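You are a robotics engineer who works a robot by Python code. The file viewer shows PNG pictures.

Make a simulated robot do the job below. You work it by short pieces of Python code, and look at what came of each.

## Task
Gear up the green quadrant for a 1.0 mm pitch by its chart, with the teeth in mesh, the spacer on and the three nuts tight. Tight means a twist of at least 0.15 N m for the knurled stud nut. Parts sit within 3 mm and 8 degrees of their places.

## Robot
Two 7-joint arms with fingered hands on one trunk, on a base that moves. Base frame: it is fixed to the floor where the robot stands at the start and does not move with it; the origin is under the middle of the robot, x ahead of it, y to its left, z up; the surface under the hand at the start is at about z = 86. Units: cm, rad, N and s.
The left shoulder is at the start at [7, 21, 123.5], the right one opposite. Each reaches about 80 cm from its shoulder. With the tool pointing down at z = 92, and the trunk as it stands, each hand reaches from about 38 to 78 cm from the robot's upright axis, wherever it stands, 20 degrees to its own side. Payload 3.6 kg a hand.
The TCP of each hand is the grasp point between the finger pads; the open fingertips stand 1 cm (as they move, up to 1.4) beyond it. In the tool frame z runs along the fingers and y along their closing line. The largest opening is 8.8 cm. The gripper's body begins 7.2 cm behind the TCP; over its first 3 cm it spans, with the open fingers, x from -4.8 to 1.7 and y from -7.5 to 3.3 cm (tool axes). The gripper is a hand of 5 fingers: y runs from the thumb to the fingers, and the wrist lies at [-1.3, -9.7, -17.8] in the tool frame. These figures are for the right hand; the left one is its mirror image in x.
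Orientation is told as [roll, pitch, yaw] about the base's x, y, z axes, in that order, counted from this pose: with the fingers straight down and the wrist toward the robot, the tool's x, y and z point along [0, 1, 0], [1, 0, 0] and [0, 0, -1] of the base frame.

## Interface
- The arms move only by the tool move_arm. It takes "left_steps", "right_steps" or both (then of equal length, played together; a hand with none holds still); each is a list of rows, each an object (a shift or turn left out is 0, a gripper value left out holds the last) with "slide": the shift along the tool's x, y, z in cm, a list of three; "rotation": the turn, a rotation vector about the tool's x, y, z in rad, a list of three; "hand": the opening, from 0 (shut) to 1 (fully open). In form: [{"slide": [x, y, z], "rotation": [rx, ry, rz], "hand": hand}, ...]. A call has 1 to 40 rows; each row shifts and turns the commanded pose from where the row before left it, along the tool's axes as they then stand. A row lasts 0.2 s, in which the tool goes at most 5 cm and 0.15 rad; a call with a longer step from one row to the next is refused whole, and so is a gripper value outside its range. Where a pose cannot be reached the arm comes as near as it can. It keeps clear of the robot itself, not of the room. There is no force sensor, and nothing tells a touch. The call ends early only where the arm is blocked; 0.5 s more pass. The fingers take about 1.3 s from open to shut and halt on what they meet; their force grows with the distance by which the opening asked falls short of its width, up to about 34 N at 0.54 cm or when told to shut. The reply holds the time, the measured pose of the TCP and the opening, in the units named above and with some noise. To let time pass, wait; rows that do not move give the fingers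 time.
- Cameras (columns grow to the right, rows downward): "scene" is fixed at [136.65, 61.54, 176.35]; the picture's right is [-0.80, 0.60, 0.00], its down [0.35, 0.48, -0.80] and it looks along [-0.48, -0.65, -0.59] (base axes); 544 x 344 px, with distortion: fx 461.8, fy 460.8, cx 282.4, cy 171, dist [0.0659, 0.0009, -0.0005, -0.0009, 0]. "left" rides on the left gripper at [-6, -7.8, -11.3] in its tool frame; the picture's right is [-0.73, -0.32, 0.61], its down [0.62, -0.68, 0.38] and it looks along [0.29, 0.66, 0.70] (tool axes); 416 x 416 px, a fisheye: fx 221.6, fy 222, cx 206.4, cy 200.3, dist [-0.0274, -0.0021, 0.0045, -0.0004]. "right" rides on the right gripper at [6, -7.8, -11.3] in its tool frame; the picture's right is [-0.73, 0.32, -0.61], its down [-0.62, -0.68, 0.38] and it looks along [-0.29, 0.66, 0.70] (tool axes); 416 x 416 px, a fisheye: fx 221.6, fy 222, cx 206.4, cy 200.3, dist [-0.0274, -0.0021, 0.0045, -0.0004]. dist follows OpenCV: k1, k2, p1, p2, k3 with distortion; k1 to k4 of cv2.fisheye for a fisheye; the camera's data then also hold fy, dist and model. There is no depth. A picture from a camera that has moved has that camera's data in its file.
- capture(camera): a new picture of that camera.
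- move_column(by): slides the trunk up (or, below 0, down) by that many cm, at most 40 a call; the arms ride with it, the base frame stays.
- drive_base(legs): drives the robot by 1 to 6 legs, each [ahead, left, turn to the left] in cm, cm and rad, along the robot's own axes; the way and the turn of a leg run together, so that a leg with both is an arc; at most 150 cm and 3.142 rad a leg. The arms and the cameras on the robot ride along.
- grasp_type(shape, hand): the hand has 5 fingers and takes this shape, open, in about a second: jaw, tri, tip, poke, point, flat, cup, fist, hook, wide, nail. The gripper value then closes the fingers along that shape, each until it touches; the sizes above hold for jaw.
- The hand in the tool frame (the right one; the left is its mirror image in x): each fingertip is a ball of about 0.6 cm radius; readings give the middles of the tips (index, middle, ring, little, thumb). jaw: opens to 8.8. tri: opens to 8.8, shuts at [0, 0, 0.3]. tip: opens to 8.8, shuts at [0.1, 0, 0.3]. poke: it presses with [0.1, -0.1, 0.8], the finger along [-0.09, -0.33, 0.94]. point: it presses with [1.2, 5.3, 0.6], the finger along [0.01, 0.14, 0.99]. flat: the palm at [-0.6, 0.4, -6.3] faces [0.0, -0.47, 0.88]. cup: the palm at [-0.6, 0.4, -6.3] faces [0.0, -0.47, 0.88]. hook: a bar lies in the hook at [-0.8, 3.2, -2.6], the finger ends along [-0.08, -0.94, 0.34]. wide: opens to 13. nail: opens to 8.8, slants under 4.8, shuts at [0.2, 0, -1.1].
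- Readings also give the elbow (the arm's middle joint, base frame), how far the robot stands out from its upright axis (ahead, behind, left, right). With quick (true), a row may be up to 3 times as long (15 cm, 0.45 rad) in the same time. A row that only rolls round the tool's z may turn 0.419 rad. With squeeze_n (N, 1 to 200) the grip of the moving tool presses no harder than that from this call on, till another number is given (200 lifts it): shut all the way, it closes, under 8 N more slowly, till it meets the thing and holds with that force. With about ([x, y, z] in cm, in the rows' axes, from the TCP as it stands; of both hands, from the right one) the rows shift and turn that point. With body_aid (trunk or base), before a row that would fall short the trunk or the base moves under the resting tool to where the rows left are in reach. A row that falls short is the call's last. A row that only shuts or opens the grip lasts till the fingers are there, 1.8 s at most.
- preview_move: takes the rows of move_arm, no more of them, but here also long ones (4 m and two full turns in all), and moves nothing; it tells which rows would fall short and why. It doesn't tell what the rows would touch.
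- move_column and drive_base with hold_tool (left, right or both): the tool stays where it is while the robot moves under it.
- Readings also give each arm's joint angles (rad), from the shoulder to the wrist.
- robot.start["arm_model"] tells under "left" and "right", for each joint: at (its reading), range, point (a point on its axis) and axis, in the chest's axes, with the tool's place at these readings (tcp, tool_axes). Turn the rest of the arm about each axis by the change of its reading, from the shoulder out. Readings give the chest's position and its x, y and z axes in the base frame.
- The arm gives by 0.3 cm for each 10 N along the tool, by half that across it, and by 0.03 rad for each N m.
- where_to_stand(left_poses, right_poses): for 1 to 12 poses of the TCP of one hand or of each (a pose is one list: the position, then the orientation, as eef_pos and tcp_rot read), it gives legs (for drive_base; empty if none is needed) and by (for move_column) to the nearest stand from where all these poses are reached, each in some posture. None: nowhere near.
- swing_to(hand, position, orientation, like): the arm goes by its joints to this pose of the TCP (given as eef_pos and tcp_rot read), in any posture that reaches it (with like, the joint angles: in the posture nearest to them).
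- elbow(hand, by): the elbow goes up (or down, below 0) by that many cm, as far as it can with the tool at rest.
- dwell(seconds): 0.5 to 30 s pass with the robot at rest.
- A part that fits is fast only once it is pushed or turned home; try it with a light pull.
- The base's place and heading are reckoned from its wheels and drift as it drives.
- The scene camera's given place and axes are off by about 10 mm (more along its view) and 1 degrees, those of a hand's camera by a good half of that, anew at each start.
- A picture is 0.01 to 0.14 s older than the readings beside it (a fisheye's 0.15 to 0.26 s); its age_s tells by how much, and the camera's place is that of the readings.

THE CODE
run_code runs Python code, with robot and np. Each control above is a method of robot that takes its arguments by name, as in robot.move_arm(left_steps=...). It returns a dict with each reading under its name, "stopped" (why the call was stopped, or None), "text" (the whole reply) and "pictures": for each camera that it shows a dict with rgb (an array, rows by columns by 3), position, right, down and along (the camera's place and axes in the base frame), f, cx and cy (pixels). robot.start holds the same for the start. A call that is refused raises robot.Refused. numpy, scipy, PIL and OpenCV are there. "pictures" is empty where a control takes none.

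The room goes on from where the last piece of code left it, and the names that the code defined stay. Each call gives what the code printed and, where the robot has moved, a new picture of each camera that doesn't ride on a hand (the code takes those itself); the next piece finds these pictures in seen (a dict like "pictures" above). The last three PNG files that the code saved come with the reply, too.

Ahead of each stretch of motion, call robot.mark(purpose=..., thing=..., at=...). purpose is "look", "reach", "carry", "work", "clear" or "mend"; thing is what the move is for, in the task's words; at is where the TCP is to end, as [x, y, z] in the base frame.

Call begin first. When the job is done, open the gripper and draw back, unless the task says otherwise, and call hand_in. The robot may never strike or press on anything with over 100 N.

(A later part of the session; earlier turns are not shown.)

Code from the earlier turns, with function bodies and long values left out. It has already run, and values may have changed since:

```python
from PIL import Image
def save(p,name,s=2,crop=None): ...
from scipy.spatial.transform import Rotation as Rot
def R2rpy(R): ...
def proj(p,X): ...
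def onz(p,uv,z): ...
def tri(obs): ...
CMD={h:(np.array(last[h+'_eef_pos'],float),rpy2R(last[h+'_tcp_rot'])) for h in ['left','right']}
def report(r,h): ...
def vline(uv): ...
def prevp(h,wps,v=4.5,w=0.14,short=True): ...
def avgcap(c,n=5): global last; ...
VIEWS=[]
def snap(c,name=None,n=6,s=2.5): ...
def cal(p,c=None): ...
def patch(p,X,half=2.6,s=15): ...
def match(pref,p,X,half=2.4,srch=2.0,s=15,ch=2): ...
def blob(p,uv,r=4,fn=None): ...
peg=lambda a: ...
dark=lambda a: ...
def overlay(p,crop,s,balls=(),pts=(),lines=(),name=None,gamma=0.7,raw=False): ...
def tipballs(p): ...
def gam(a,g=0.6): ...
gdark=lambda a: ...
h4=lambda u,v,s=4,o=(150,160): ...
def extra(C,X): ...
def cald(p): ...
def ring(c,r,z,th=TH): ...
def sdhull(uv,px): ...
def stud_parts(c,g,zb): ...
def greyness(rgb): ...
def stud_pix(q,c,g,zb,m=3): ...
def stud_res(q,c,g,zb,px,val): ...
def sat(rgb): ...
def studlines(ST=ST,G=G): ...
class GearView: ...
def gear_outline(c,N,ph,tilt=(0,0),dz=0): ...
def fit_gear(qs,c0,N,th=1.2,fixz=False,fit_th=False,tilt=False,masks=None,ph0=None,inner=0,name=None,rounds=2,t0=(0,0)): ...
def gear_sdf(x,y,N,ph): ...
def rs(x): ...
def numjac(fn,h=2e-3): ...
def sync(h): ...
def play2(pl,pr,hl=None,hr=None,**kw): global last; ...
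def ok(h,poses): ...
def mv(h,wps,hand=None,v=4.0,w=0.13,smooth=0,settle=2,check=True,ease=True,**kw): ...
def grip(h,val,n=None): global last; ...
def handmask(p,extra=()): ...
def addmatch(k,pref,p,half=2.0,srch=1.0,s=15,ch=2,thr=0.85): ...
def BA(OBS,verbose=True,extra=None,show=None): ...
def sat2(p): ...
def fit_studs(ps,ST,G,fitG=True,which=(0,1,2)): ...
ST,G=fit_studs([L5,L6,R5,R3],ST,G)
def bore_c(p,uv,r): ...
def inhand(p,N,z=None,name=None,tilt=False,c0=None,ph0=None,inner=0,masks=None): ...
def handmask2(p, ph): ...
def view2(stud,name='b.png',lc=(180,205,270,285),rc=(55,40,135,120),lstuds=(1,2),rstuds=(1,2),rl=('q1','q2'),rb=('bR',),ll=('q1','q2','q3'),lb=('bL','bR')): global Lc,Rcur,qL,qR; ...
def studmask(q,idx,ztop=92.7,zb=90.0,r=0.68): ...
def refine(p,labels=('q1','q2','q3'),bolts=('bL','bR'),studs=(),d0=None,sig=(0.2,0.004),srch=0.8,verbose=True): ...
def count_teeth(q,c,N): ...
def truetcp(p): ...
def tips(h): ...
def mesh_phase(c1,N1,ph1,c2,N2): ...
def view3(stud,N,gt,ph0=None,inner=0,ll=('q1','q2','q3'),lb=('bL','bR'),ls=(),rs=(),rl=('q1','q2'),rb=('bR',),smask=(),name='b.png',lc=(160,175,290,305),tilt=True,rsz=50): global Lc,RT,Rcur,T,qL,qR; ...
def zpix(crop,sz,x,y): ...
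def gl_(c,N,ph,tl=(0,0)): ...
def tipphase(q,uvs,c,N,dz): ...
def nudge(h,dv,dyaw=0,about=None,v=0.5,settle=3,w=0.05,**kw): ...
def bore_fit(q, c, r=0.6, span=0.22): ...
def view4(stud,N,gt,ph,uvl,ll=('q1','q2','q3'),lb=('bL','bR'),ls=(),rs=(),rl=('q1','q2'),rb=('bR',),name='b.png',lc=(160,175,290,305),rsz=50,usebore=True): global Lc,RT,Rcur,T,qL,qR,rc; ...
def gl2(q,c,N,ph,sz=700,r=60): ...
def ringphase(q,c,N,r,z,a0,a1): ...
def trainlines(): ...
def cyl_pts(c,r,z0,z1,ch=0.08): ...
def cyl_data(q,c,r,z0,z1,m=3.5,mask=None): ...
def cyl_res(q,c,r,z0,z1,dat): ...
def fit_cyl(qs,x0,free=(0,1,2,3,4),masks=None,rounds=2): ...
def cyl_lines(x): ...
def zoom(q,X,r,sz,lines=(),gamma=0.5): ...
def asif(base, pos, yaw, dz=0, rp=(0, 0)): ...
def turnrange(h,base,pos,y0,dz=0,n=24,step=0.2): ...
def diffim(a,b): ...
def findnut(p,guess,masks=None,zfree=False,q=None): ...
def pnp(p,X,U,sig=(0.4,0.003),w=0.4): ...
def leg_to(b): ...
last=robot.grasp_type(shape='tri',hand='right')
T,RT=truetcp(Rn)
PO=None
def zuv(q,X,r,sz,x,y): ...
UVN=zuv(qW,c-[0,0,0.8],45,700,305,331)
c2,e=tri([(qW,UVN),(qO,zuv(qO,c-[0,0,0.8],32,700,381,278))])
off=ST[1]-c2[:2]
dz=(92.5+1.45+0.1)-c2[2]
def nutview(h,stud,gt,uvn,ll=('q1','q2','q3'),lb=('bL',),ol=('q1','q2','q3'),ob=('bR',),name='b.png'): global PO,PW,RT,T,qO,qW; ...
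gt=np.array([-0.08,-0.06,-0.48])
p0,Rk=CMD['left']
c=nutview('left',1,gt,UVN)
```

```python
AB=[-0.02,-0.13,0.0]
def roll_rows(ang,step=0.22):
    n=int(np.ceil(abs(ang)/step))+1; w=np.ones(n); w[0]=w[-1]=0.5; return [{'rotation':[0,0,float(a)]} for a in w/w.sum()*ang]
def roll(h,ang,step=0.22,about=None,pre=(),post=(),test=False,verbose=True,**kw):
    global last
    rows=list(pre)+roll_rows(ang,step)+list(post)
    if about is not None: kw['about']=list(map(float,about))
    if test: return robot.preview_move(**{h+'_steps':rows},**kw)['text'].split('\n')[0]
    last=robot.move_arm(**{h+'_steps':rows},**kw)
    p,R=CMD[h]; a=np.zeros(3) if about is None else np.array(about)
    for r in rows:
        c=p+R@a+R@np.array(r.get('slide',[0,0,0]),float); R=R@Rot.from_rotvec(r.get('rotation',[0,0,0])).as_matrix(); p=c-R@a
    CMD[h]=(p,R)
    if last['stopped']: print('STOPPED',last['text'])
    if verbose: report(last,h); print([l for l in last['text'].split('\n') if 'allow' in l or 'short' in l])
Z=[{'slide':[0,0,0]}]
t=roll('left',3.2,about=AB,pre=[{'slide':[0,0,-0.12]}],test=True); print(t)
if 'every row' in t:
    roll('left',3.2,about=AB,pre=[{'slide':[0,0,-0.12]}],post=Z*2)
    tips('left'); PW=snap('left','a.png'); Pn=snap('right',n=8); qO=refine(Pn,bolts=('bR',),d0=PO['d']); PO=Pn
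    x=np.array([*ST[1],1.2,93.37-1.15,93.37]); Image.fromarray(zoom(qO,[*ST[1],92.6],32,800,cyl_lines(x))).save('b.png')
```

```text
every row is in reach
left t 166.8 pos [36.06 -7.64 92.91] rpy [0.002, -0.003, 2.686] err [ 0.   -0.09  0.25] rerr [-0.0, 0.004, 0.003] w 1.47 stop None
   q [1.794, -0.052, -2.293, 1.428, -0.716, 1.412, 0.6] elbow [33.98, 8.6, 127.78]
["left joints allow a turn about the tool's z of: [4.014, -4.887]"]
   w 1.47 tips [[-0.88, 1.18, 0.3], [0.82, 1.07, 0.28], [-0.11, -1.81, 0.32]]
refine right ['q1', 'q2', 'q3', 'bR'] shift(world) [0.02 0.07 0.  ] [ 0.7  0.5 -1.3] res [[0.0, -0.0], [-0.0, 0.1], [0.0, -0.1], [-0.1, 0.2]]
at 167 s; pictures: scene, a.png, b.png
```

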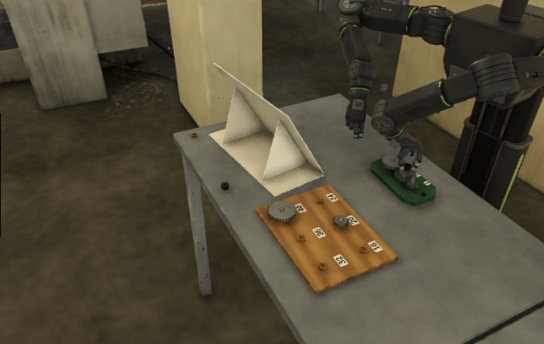

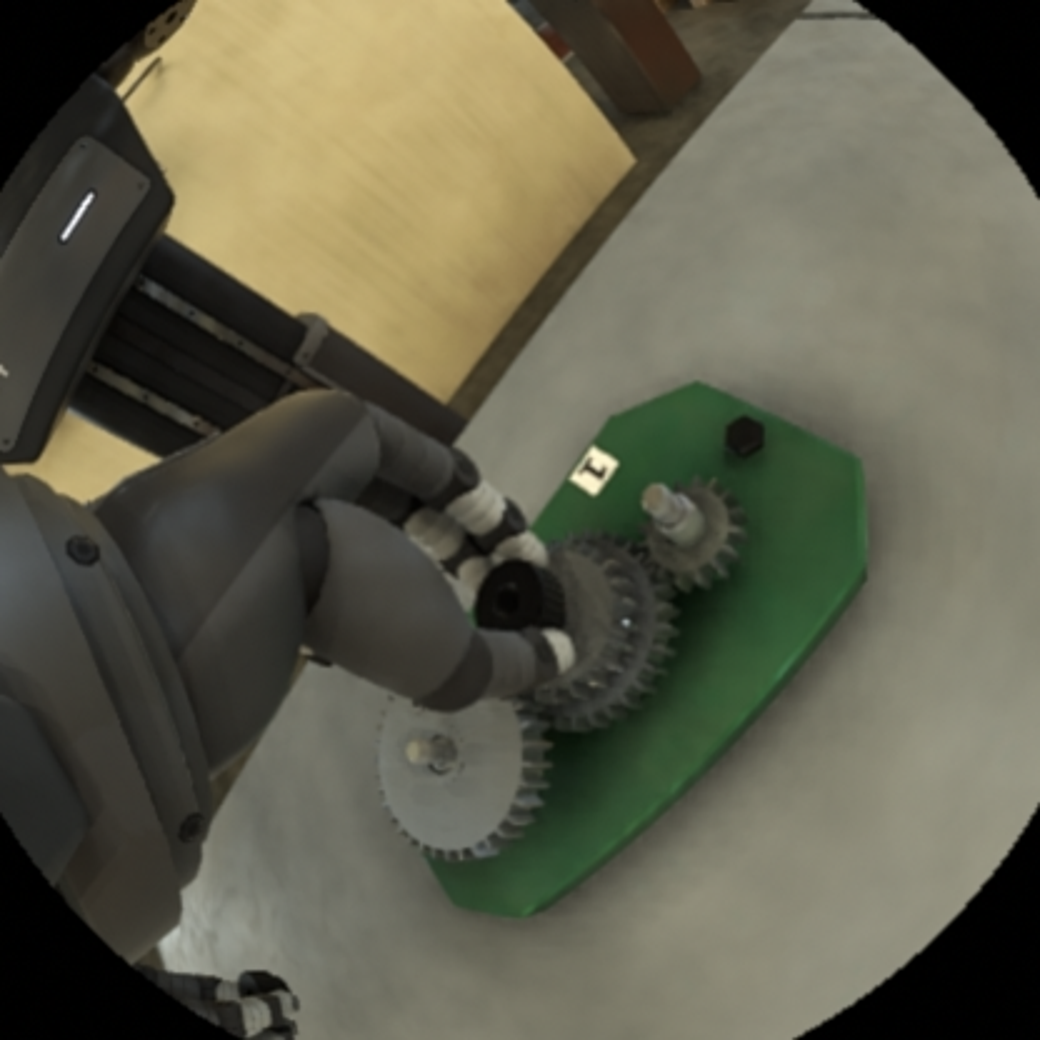

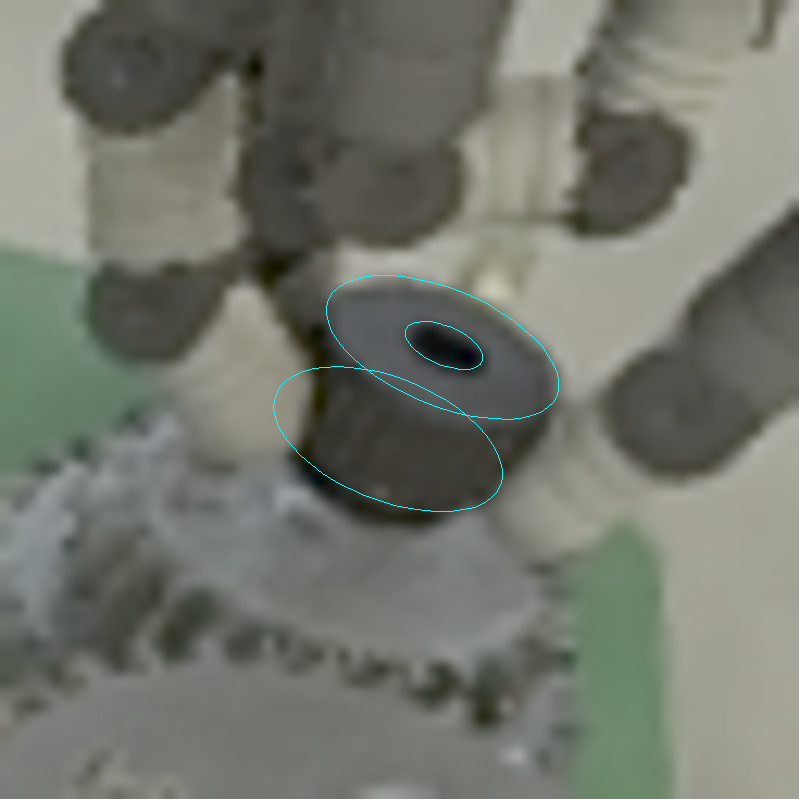

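```python
def nutz(q,p,stud,z0,r=4):
    uv=blob(p,proj(q,[*ST[stud],z0])[0],r,dark); zs=np.linspace(92,94.5,251)
    e=np.linalg.norm(proj(q,np.c_[np.tile(ST[stud],(251,1)),zs])-uv,axis=1); return round(zs[e.argmin()],2),round(e.min(),1)
print(nutz(qO,PO,1,93.35))
for a in (1.2,2.0,2.8,3.6): print(a,roll('left',a,about=AB,test=True)[:200])
for a in (-3.8,-4.3,-4.8): print(a,roll('left',a,step=0.4,test=True)[:200])
```

```text
(np.float64(93.34), np.float64(0.4))
1.2 every row is in reach
2.0 every row is in reach
2.8 every row is in reach
3.6 every row is in reach
-3.8 every row is in reach
-4.3 every row is in reach
-4.8 every row is in reach
at 167 s; pictures: scene
```

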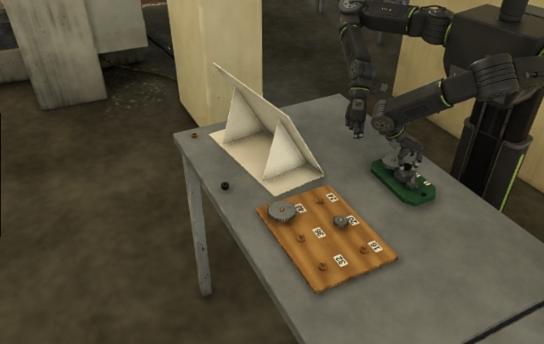

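```python
roll('left',2.0,about=[-0.02,-0.2,0]); tips('left')
grip('left',0.45)
roll('left',-6.28,step=0.36,post=Z*2); tips('left')
PW=snap('left','a.png'); Pn=snap('right',n=8); qO=refine(Pn,labels=('q1','q2','q3'),bolts=('bR',),d0=PO['d']); PO=Pn
qW=refine(PW,bolts=('bL',)); T,RT=truetcp(PW); print(T,RT.T@(np.array([*ST[1],93.3])-T),nutz(qW,PW,1,93.3,7),nutz(qO,PO,1,93.3))
x=np.array([*ST[1],1.2,93.3-1.15,93.3]); Image.fromarray(np.hstack([zoom(qW,[*ST[1],92.6],45,700,cyl_lines(x)),zoom(qO,[*ST[1],92.6],32,700,cyl_lines(x))])).save('b.png')
```

```text
left t 169.5 pos [36.41 -7.45 92.9 ] rpy [-0.001, 0.001, 0.684] err [0.02 0.02 0.24] rerr [-0.001, 0.0, 0.001] w 1.59 stop None
   q [1.881, -0.061, -2.251, 2.028, -1.859, 1.408, -0.351] elbow [33.23, 8.74, 130.67]
["left joints allow a turn about the tool's z of: [2.094, -6.283]"]
   w 1.59 tips [[-0.79, 1.29, 0.31], [0.62, 1.17, 0.34], [0.01, -1.9, 0.23]]
left t 171.1 pos [36.34 -7.43 92.88] rpy [-0.001, -0.001, 0.684] err [-0.05  0.04  0.22] rerr [-0.0, -0.001, 0.001] w 3.97 stop None
   q [1.88, -0.061, -2.253, 2.026, -1.861, 1.408, -0.353] elbow [33.24, 8.31, 130.18]
   tips [[-0.72, 2.46, 0.21], [0.8, 2.44, 0.32], [-0.03, -2.69, 0.23]]
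left t 176.0 pos [36.28 -7.38 92.85] rpy [0.003, 0.001, 0.684] err [-0.11  0.09  0.19] rerr [0.002, 0.003, 0.004] w 3.97 stop None
   q [1.876, -0.059, -2.246, 2.025, 1.283, -1.417, 2.784] elbow [33.47, 8.43, 130.5]
["left joints allow a turn about the tool's z of: [6.283, -0.698]"]
   w 3.97 tips [[-0.72, 2.46, 0.21], [0.8, 2.44, 0.32], [-0.03, -2.69, 0.23]]
refine right ['q1', 'q2', 'q3', 'bR'] shift(world) [0.03 0.07 0.02] [ 0.3  0.5 -1.2] res [[0.0, -0.0], [-0.0, 0.1], [0.0, -0.1], [-0.1, 0.2]]
refine left ['q2', 'q3', 'bL'] shift(world) [ 0.09  0.04 -0.05] [ 0.5 -2.5 -2. ] res [[0.2, -0.3], [-0.0, 0.1], [-1.8, 0.5]]
[36.42 -7.34 92.81] [-0.21 -0.15 -0.49] (np.float64(93.33), np.float64(1.0)) (np.float64(93.31), np.float64(0.6))
at 176 s; pictures: scene, a.png, b.png
```

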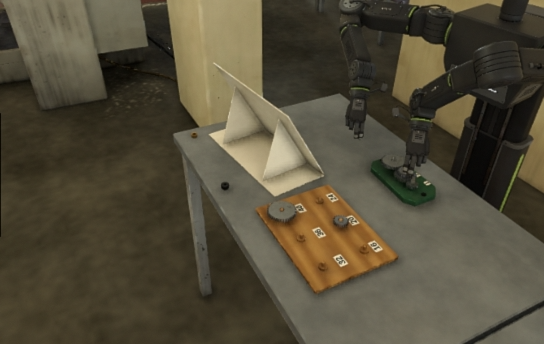

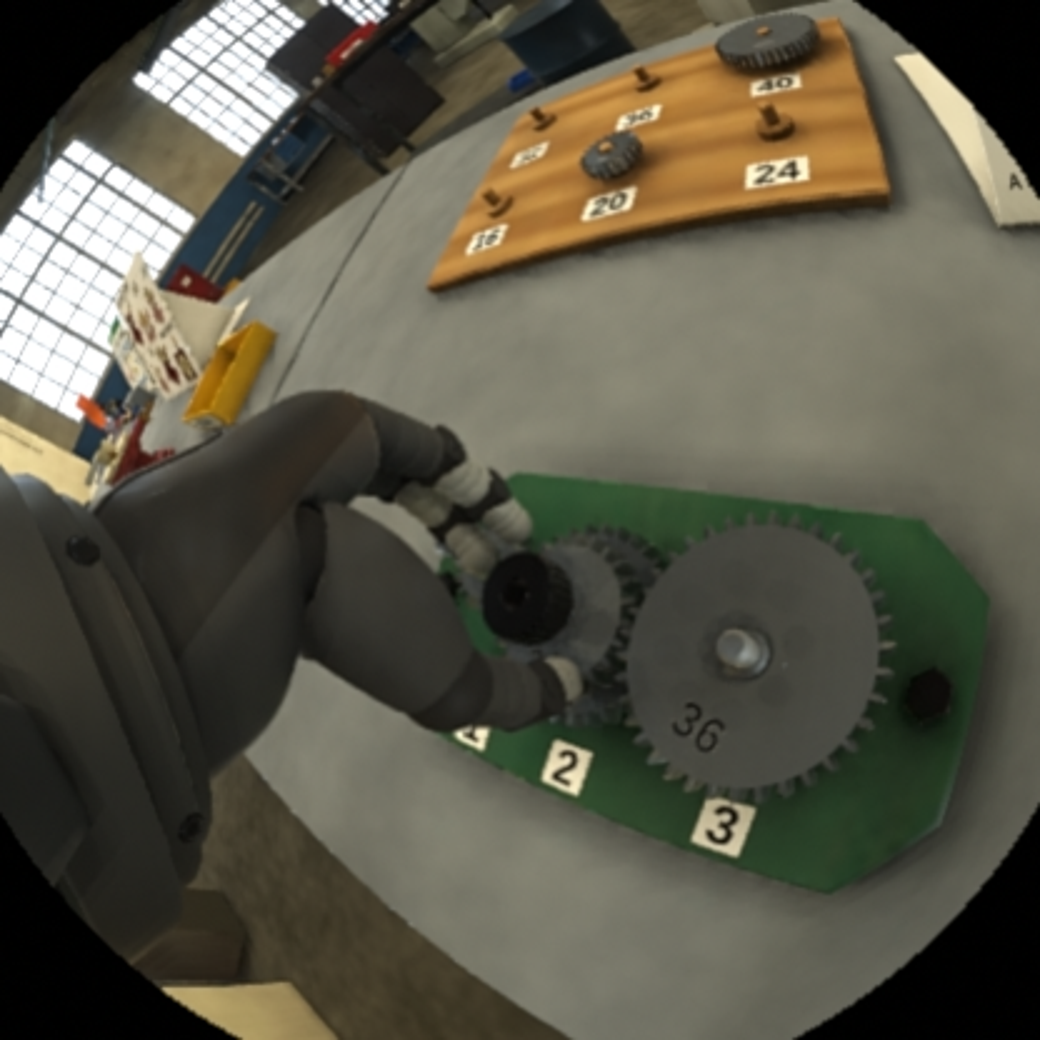

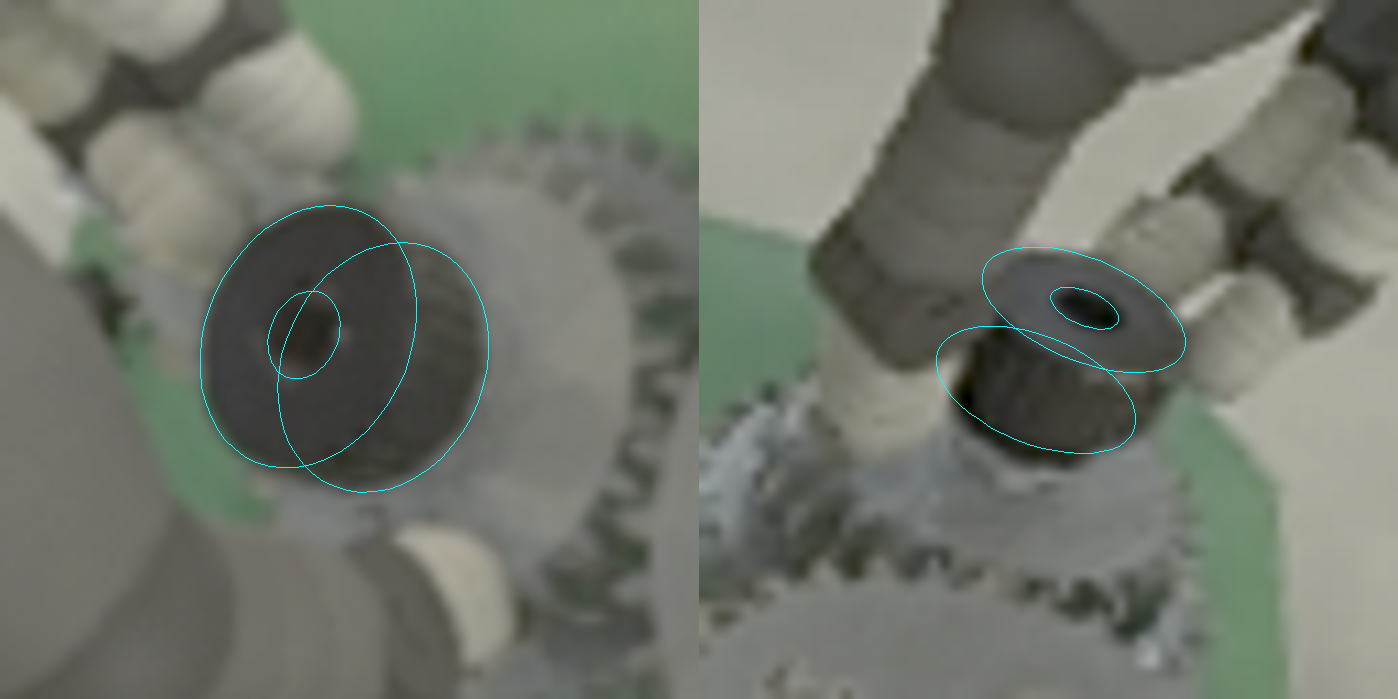

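```python
import inspect
print(CMD['left'][0],R2rpy(CMD['left'][1]),CMD['right'][0],R2rpy(CMD['right'][1]))
```

```text
[36.39 -7.47 92.66] [0.   0.   0.68] [ 37.  -28.5  94. ] [0.   0.   0.75]
at 176 s; pictures: none, as the robot has not moved
```

```python
def both(stud,z0,h='left',name='b.png',rr=(45,32)):
    global T,RT,qW,qO,PW,PO
    o='right' if h=='left' else 'left'
    PW=snap(h); qW=refine(PW,labels=('q1','q2','q3'),bolts=('bL',),verbose=False); T,RT=truetcp(PW)
    Pn=snap(o,n=8); qO=refine(Pn,labels=('q1','q2','q3'),bolts=('bR',),d0=PO.get('d') if PO is not None and PO['name']==o else None,verbose=False); PO=Pn
    zo=nutz(qO,PO,stud,z0); zw=nutz(qW,PW,stud,z0,7)
    c=np.array([*ST[stud],zo[0]])
    print('z obs',zo,'z own',zw,'tcp',T,'yaw %.3f'%R2rpy(RT)[2],'nut top in tool',RT.T@(c-T))
    ln=cyl_lines(np.array([c[0],c[1],1.2,c[2]-1.15,c[2]]))
    Image.fromarray(np.hstack([zoom(qW,c-[0,0,0.8],rr[0],700,ln),zoom(qO,c-[0,0,0.8],rr[1],700,())])).save(name)
both(1,93.3)
save(PW,'l.png',2); save(PO,'r.png',2)
print(Z)
```

```text
z obs (np.float64(93.31), np.float64(0.6)) z own (np.float64(93.33), np.float64(1.1)) tcp [36.42 -7.34 92.81] yaw 0.682 nut top in tool [-0.21 -0.15 -0.5 ]
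[{'slide': [0, 0, 0]}]
at 176 s; pictures: b.png, l.png, r.png
```

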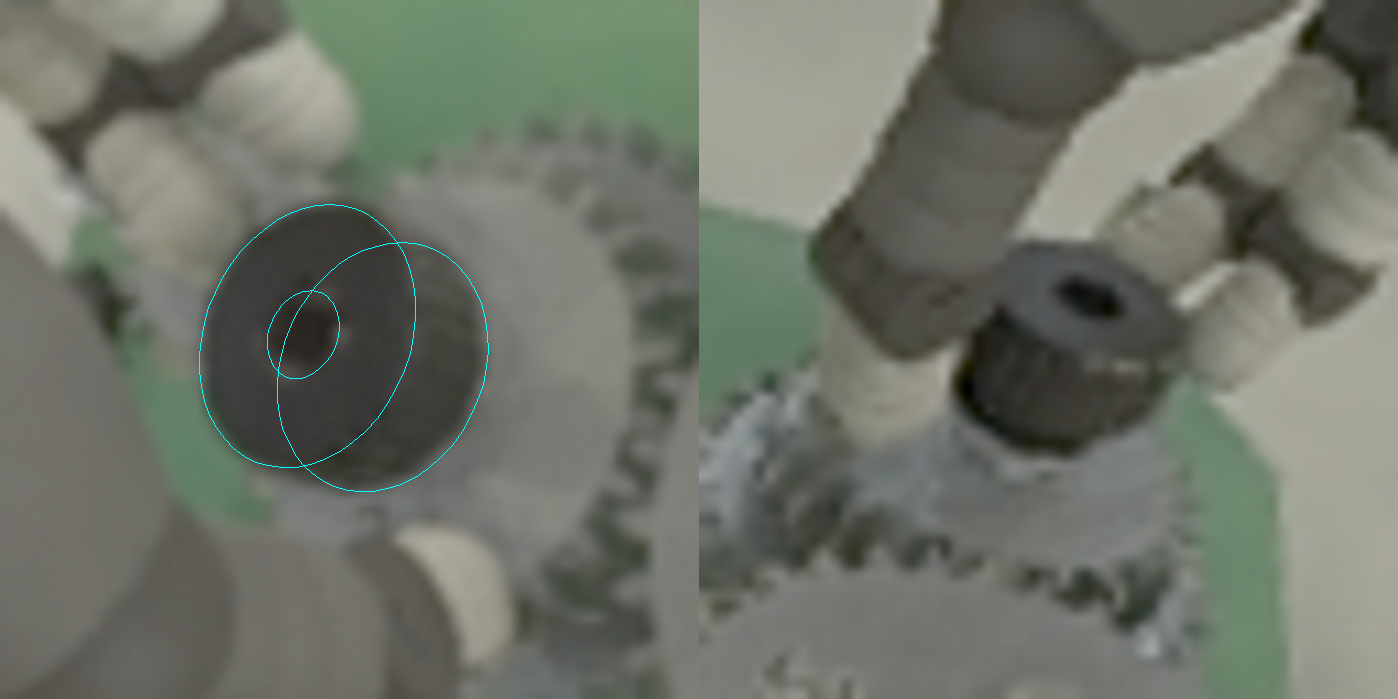

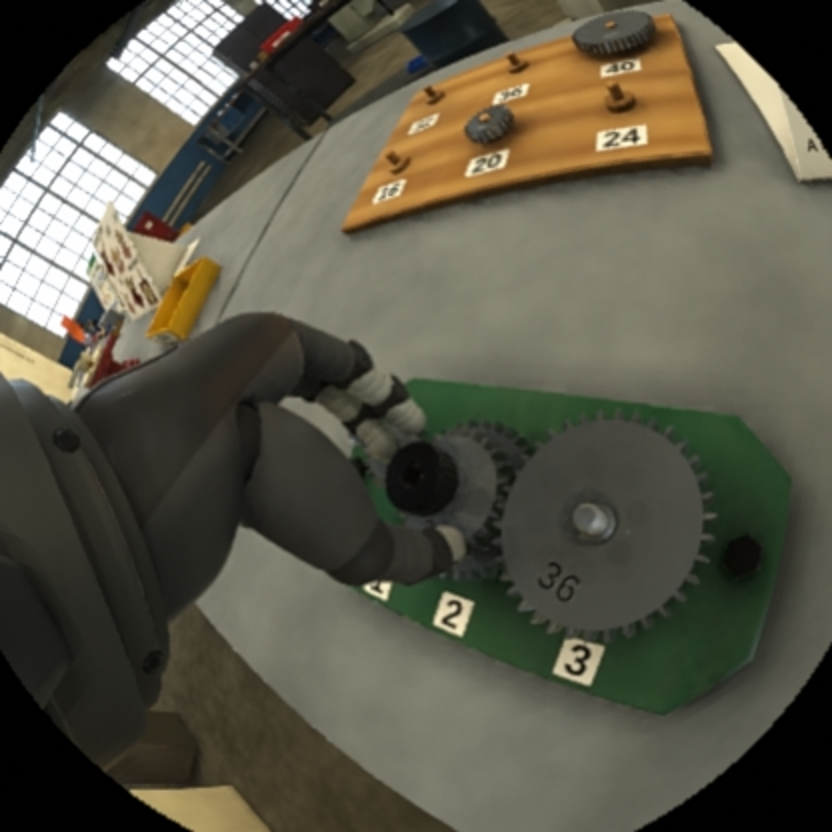

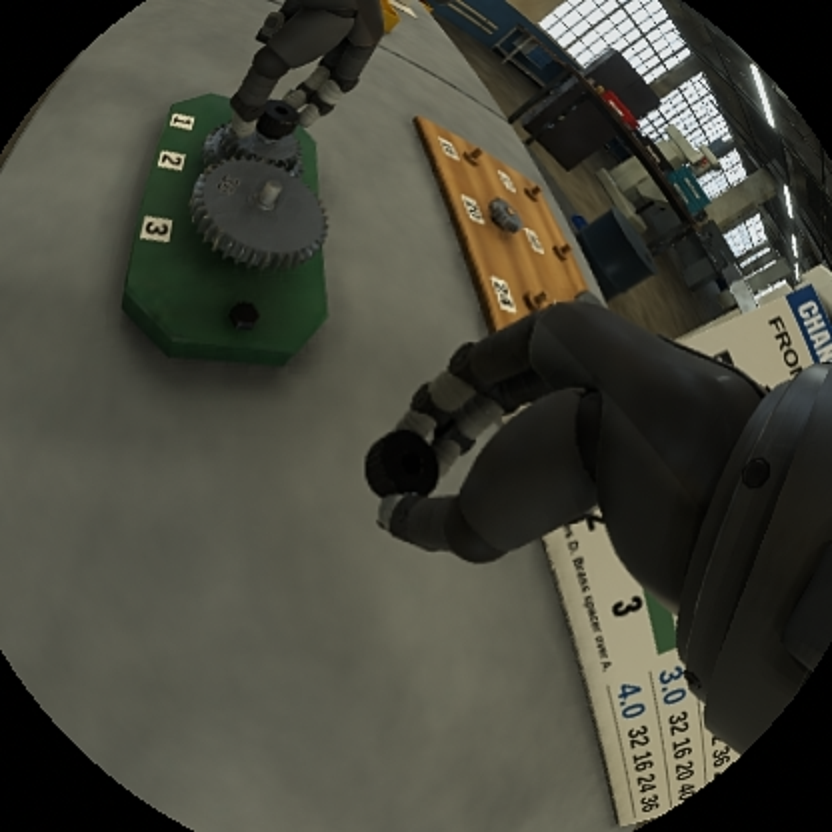

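```python
robot.mark(purpose='work',thing='nut on stud 2',at=[36.44,-7.5,92.7])
nudge('left',[0.1,-0.17,0],settle=1)
grip('left',0,12)
roll('left',6.28,step=0.25,about=[-0.02,-0.15,0],post=Z*2)
both(1,93.2)
```

```text
left t 176.5 pos [36.52 -7.58 92.72] rpy [0.003, 0.001, 0.684] err [0.03 0.06 0.06] rerr [0.002, 0.003, 0.004] w 3.97 stop None
   q [1.871, -0.063, -2.248, 2.012, 1.281, -1.415, 2.779] elbow [33.19, 8.13, 130.36]
left t 178.1 pos [36.55 -7.58 92.7 ] rpy [0.001, 0.001, 0.684] err [0.06 0.06 0.04] rerr [0.0, 0.001, 0.004] w 1.69 stop None
   q [1.871, -0.063, -2.248, 2.012, 1.281, -1.415, 2.779] elbow [33.19, 8.13, 130.36]
   tips [[-0.78, 1.09, 0.37], [0.81, 1.12, 0.28], [0.01, -1.85, 0.21]]
left t 184.4 pos [36.55 -7.56 92.67] rpy [0.0, -0.003, 0.682] err [0.06 0.08 0.01] rerr [0.002, -0.002, -0.001] w 1.37 stop None
   q [1.887, -0.068, -2.251, 2.019, -1.854, 1.407, -0.356] elbow [33.12, 8.31, 130.56]
["left joints allow a turn about the tool's z of: [2.094, -6.283]"]
z obs (np.float64(93.23), np.float64(4.3)) z own (np.float64(93.22), np.float64(1.2)) tcp [36.57 -7.57 92.7 ] yaw 0.716 nut top in tool [ 0.06 -0.11 -0.54]
at 184 s; pictures: scene, b.png
```

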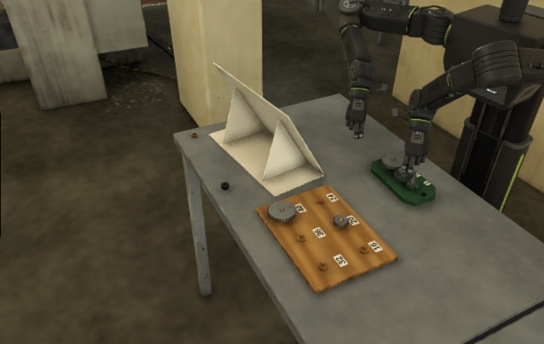

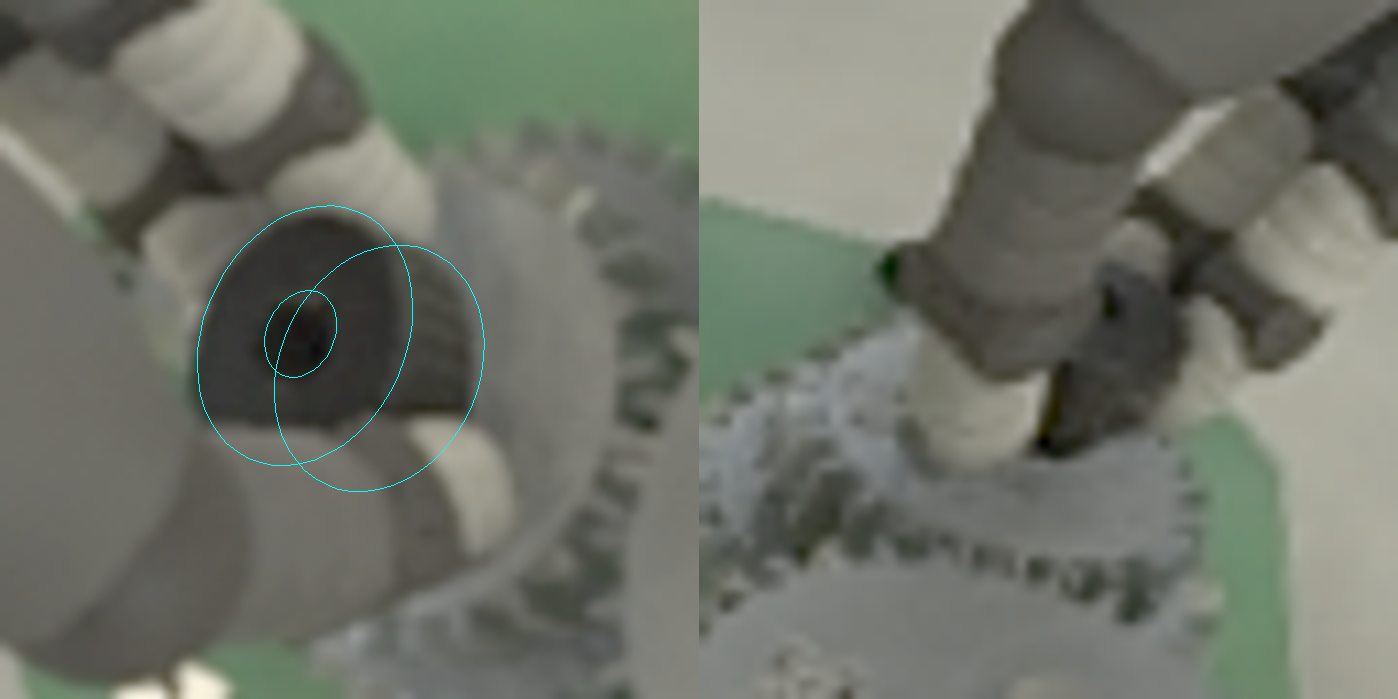

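```python
tips('left'); print(np.array(last['left_fingertips']))
print(last['text'])
save(PW,'l.png',2.5)
```

```text
w 1.37 tips [[-0.83, 1.02, 0.34], [0.81, 1.06, 0.39], [-0.22, -1.9, 0.35]]
[[-0.83  1.02  0.34]
 [ 0.81  1.06  0.39]
 [ 2.12 -0.46 -5.5 ]
 [ 3.14 -0.53 -5.87]
 [-0.22 -1.9   0.35]]
clock: 184.4
left_eef_pos: [36.55, -7.56, 92.67]
left_tcp_rot: [0.0, -0.003, 0.682]
left_gripper_width: 1.37
left_shape: tri
left_fingertips: [[-0.83, 1.02, 0.34], [0.81, 1.06, 0.39], [2.12, -0.46, -5.5], [3.14, -0.53, -5.87], [-0.22, -1.9, 0.35]]
left_joint angles: [1.887, -0.068, -2.251, 2.019, -1.854, 1.407, -0.356]
left_elbow: [33.12, 8.31, 130.56]
right_eef_pos: [37.17, -28.51, 93.99]
right_tcp_rot: [0.003, 0.002, 0.752]
right_gripper_width: 1.54
right_shape: tri
right_fingertips: [[0.81, 1.54, 0.29], [-0.73, 1.02, 0.33], [-2.08, -0.5, -5.48], [-3.1, -0.46, -5.94], [-0.02, -1.58, 0.21]]
right_joint angles: [1.599, 1.295, -2.026, 2.313, -2.176, 0.66, -2.634]
right_elbow: [14.98, -58.43, 121.71]
left joints allow a turn about the tool's z of: [2.094, -6.283]
trunk travel left (down, up): [-76.6, 17.4]
robot x, y, heading: [-3.17, -8.7, 0.013]
stands out: [45.2, 26.7, 27.0, 56.9]
chest position: [-2.78, -8.95, 122.78]
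chest axes: [[1.0, 0.0082, -0.003], [-0.0082, 1.0, 0.0014], [0.003, -0.0014, 1.0]]
at 184 s; pictures: l.png
```

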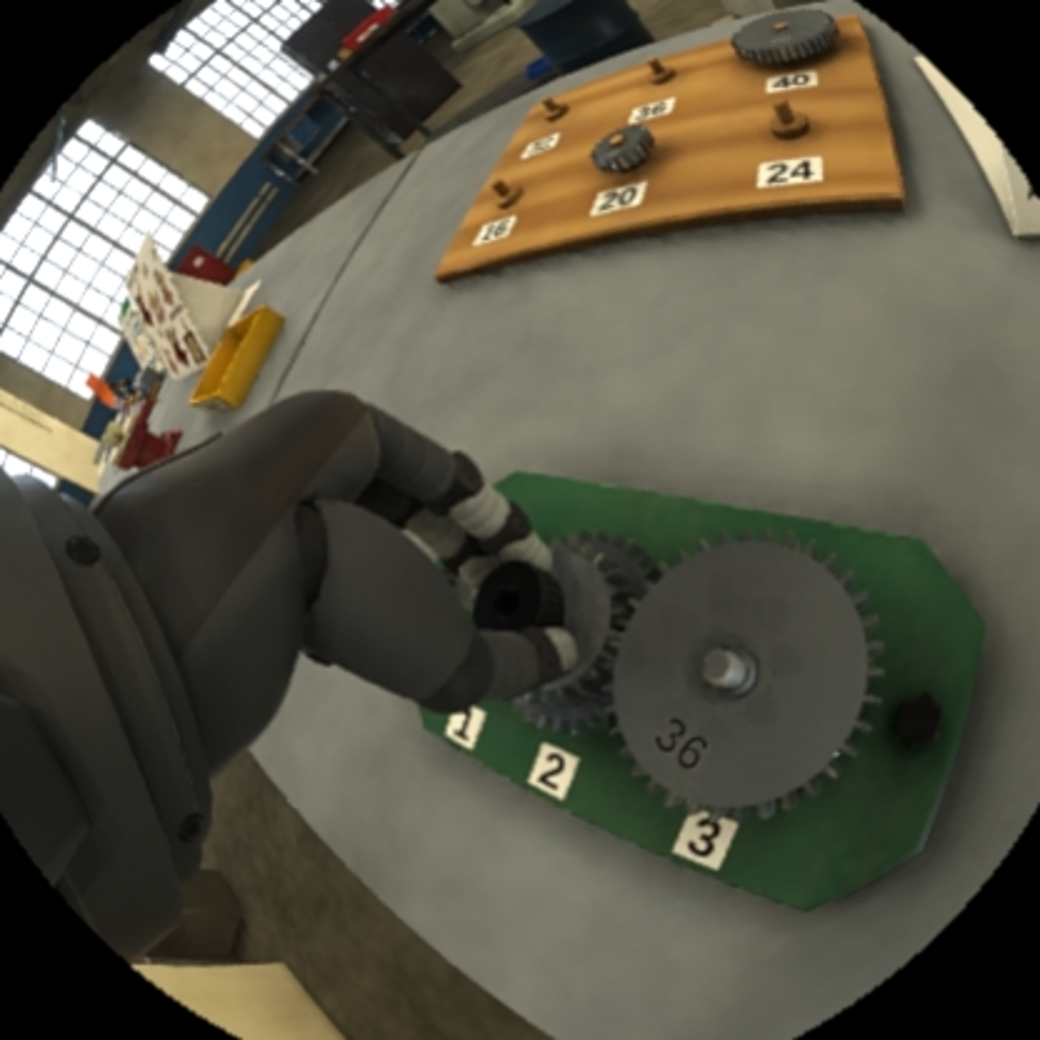

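```python
print(roll('left',-6.68,step=0.39,about=[0,-0.2,0],post=Z*2,test=True))
grip('left',0.45)
roll('left',-6.68,step=0.39,about=[0,-0.2,0],post=Z*2)
both(1,93.2)
```

```text
every row is in reach
left t 186.0 pos [36.45 -7.38 92.65] rpy [0.0, -0.002, 0.685] err [-0.04  0.26 -0.01] rerr [0.001, -0.002, 0.002] w 3.96 stop None
   q [1.89, -0.066, -2.25, 2.023, -1.85, 1.407, -0.356] elbow [33.03, 7.93, 130.4]
   tips [[-0.78, 2.51, 0.31], [0.8, 2.57, 0.28], [0.02, -2.67, 0.36]]
left t 191.3 pos [36.43 -7.38 92.68] rpy [0.001, 0.0, 1.076] err [0.   0.21 0.02] rerr [0.0, 0.001, -0.004] w 3.96 stop None
   q [1.897, -0.15, -2.271, 1.862, 1.587, -1.412, 2.969] elbow [32.75, 5.5, 130.99]
["left joints allow a turn about the tool's z of: [6.283, -0.175]"]
z obs (np.float64(93.16), np.float64(6.4)) z own (np.float64(92.73), np.float64(1.8)) tcp [36.31 -7.85 92.17] yaw 1.077 nut top in tool [ 0.01  0.29 -0.99]
at 191 s; pictures: scene, b.png
```

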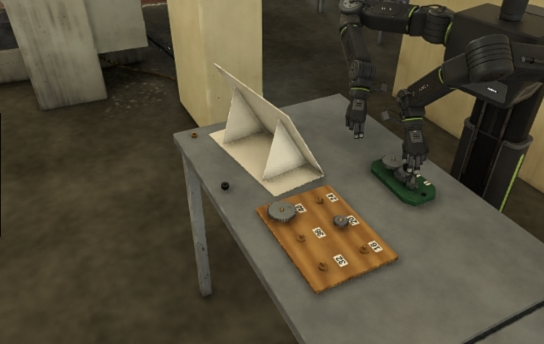

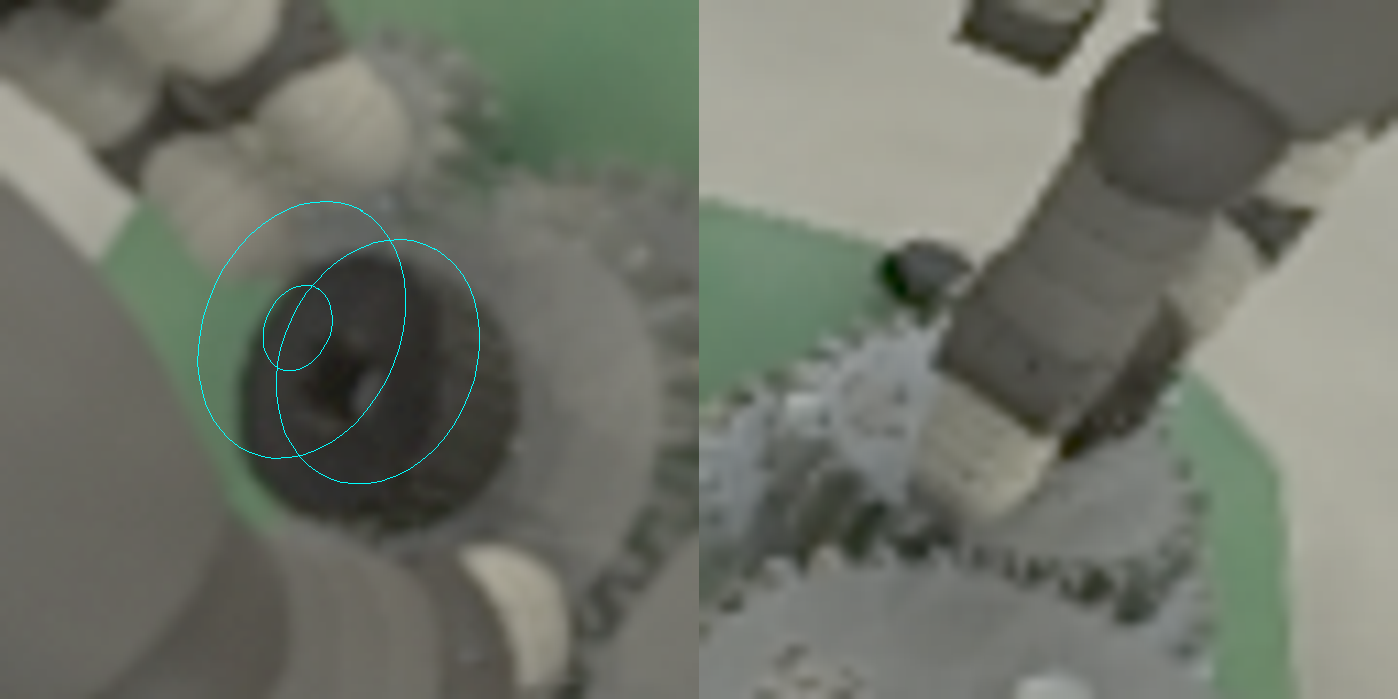

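```python
def owntool(p,zt,uv=None):
    q=cal(p); g=p['tcp']+p['R']@np.array([0,-0.2,zt])
    if uv is None:
        uv=blob(p,proj(q,g)[0],7,dark); uv=blob(p,uv,7,dark)
    c=onz(q,[uv],g[2])[0]; return p['R'].T@(c-p['tcp']),uv
print(owntool(PW,-0.52), owntool(VIEWS[-4],-0.54), owntool(VIEWS[-6],-0.6))
print(roll('left',8.0,step=0.25,about=[0,-0.2,0],post=Z*2,test=True))
```

```text
(array([ 0.11, -0.07, -0.52]), array([202.48, 240.17])) (array([ 0.12, -0.17, -0.54]), array([202.79, 240.65])) (array([-0.31, -0.16, -0.6 ]), array([205.74, 236.48]))
every row is in reach
at 191 s; pictures: scene
```

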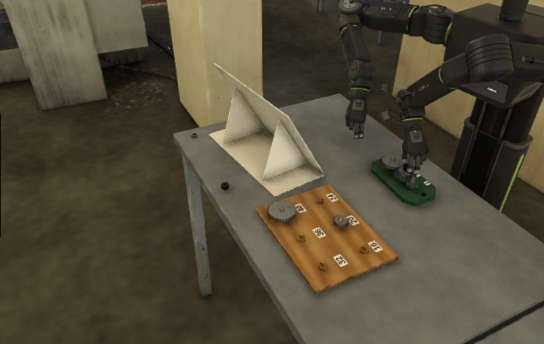

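```python
sync('left')
grip('left',0,12)
roll('left',8.0,step=0.28,about=[0.03,-0.2,0],post=Z*2)
tips('left')
grip('left',0.45)
both(1,93.1); print(owntool(PW,-0.45))
```

```text
left t 192.9 pos [36.48 -7.53 92.88] rpy [0.001, 0.0, 1.076] err [ 0.05 -0.15  0.2 ] rerr [0.0, 0.0, 0.0] w 1.6 stop None
   q [1.897, -0.152, -2.269, 1.862, 1.587, -1.412, 2.967] elbow [32.75, 5.5, 130.99]
   tips [[-0.7, 1.19, 0.36], [0.69, 1.26, 0.37], [-0.05, -1.78, 0.36]]
left t 199.8 pos [36.35 -8.   92.68] rpy [0.002, -0.003, -0.644] err [-0.1  -0.31  0.  ] rerr [-0.001, -0.004, -0.003] w 1.5 stop None
   q [1.808, 0.4, -2.29, 2.243, -2.632, 0.866, -1.424] elbow [32.25, 22.39, 128.23]
["left joints allow a turn about the tool's z of: [0.698, -6.283]"]
   w 1.5 tips [[-0.81, 1.12, 0.27], [0.69, 1.26, 0.37], [0.03, -1.79, 0.28]]
left t 201.5 pos [36.43 -7.79 92.67] rpy [0.002, -0.002, -0.644] err [-0.02 -0.1  -0.01] rerr [-0.0, -0.004, -0.003] w 3.85 stop None
   q [1.81, 0.4, -2.292, 2.244, -2.63, 0.866, -1.424] elbow [32.2, 22.57, 128.01]
   tips [[-0.78, 2.59, 0.44], [0.75, 2.61, 0.23], [-0.04, -2.58, 0.34]]
z obs (np.float64(93.02), np.float64(0.5)) z own (np.float64(93.32), np.float64(1.0)) tcp [36.64 -7.78 92.71] yaw -0.645 nut top in tool [ 0.03 -0.27 -0.31]
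(array([ 0.08, -0.1 , -0.45]), array([201.27, 237.24]))
at 202 s; pictures: scene, b.png
```

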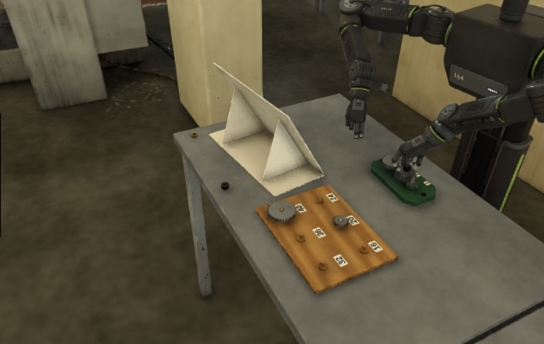

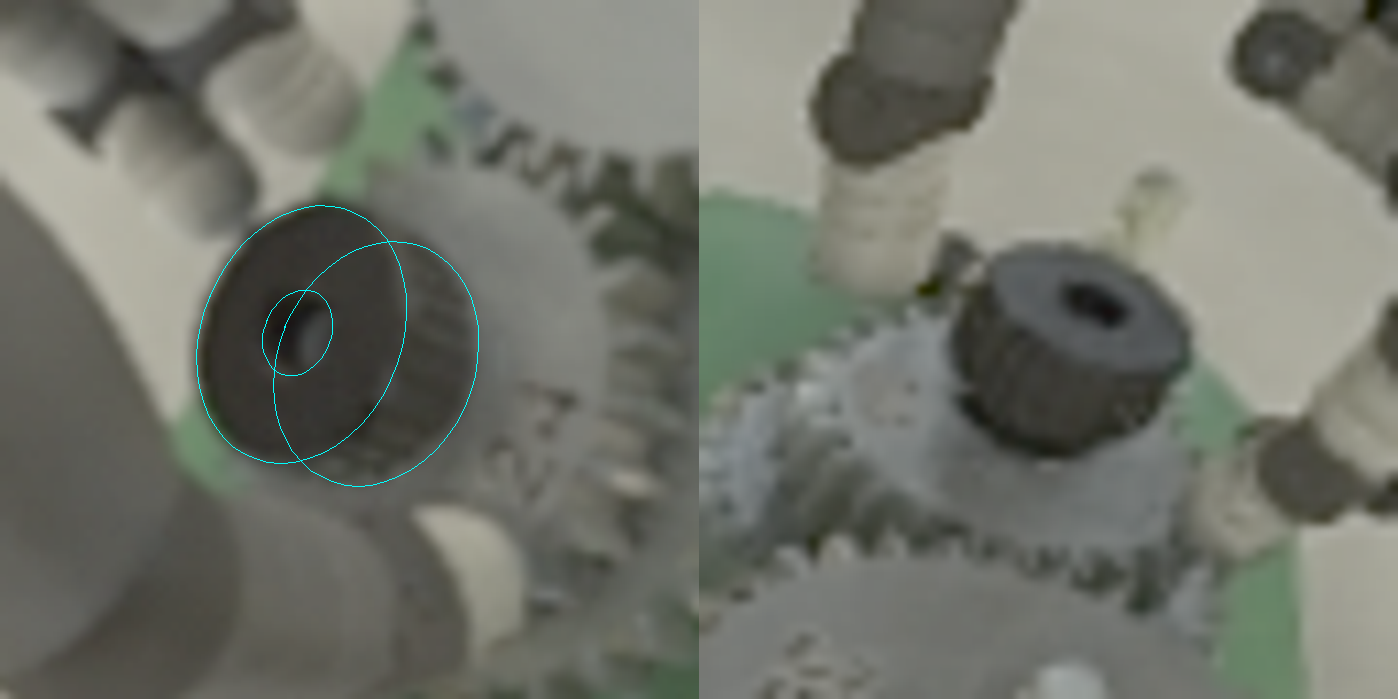

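```python
def roll_rows(ang,step=0.22,dz=0):
    n=int(np.ceil(abs(ang)/step))+1; w=np.ones(n); w[0]=w[-1]=0.5; w/=w.sum()
    return [{'rotation':[0,0,float(a*ang)],'slide':[0,0,float(a*dz)]} for a in w]
def roll(h,ang,step=0.22,about=None,pre=(),post=(),test=False,verbose=True,dz=0,**kw):
    global last
    rows=list(pre)+roll_rows(ang,step,dz)+list(post)
    if about is not None: kw['about']=list(map(float,about))
    if test: return robot.preview_move(**{h+'_steps':rows},**kw)['text'].split('\n')[0]
    last=robot.move_arm(**{h+'_steps':rows},**kw)
    p,R=CMD[h]; a=np.zeros(3) if about is None else np.array(about)
    for r in rows:
        c=p+R@a+R@np.array(r.get('slide',[0,0,0]),float); R=R@Rot.from_rotvec(r.get('rotation',[0,0,0])).as_matrix(); p=c-R@a
    CMD[h]=(p,R)
    if last['stopped']: print('STOPPED',last['text'])
    if verbose: report(last,h); print([l for l in last['text'].split('\n') if 'allow' in l or 'short' in l])
AB=[0.03,-0.2,0]
print(roll('left',-8.0,step=0.37,about=AB,dz=0.08,test=True))
```

```text
every row is in reach
at 202 s; pictures: scene
```

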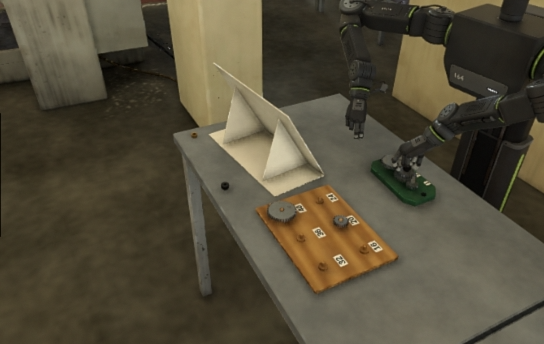

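```python
roll('left',-8.0,step=0.37,about=AB,dz=0.06)
grip('left',0,12)
roll('left',8.0,step=0.28,about=AB,dz=0.08)
tips('left')
last=robot.move_arm(left_steps=[{'hand':0.42}]); report(last,'left')
both(1,92.87); print(owntool(PW,-0.35))
```

```text
left t 207.4 pos [36.39 -7.54 92.72] rpy [-0.002, 0.003, 1.074] err [-0.04 -0.16  0.1 ] rerr [-0.004, -0.001, -0.002] w 3.85 stop None
   q [1.894, -0.143, -2.262, 1.869, 1.578, -1.422, 2.969] elbow [32.94, 5.82, 130.56]
["left joints allow a turn about the tool's z of: [6.283, -0.175]"]
left t 208.8 pos [36.39 -7.47 92.8 ] rpy [-0.002, 0.003, 1.074] err [-0.04 -0.09  0.18] rerr [-0.004, -0.001, -0.002] w 1.68 stop None
   q [1.894, -0.145, -2.26, 1.869, 1.576, -1.422, 2.971] elbow [32.84, 5.72, 130.85]
   tips [[-0.72, 1.27, 0.36], [0.8, 1.35, 0.31], [-0.04, -1.79, 0.24]]
left t 215.7 pos [36.52 -8.38 92.73] rpy [0.001, -0.002, -0.651] err [ 0.07 -0.69  0.19] rerr [-0.001, -0.003, -0.01] w 0.92 stop None
   q [1.81, 0.394, -2.281, 2.244, -2.625, 0.871, -1.433] elbow [32.46, 22.32, 127.99]
["left joints allow a turn about the tool's z of: [0.873, -6.283]"]
   w 0.92 tips [[-0.84, 0.56, 0.27], [0.74, 1.06, 0.25], [-1.2, 0.06, -0.16]]
left t 217.4 pos [36.35 -7.97 92.8 ] rpy [0.002, -0.002, -0.643] err [-0.1  -0.28  0.26] rerr [-0.0, -0.004, -0.002] w 3.96 stop None
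   q [1.813, 0.4, -2.283, 2.246, -2.62, 0.871, -1.433] elbow [32.26, 22.46, 128.14]
z obs (np.float64(92.91), np.float64(0.4)) z own (np.float64(93.35), np.float64(0.9)) tcp [36.43 -7.84 92.84] yaw -0.644 nut top in tool [ 0.21 -0.14 -0.07]
(array([ 0.35,  0.1 , -0.35]), array([200.01, 238.86]))
at 217 s; pictures: scene, b.png
```

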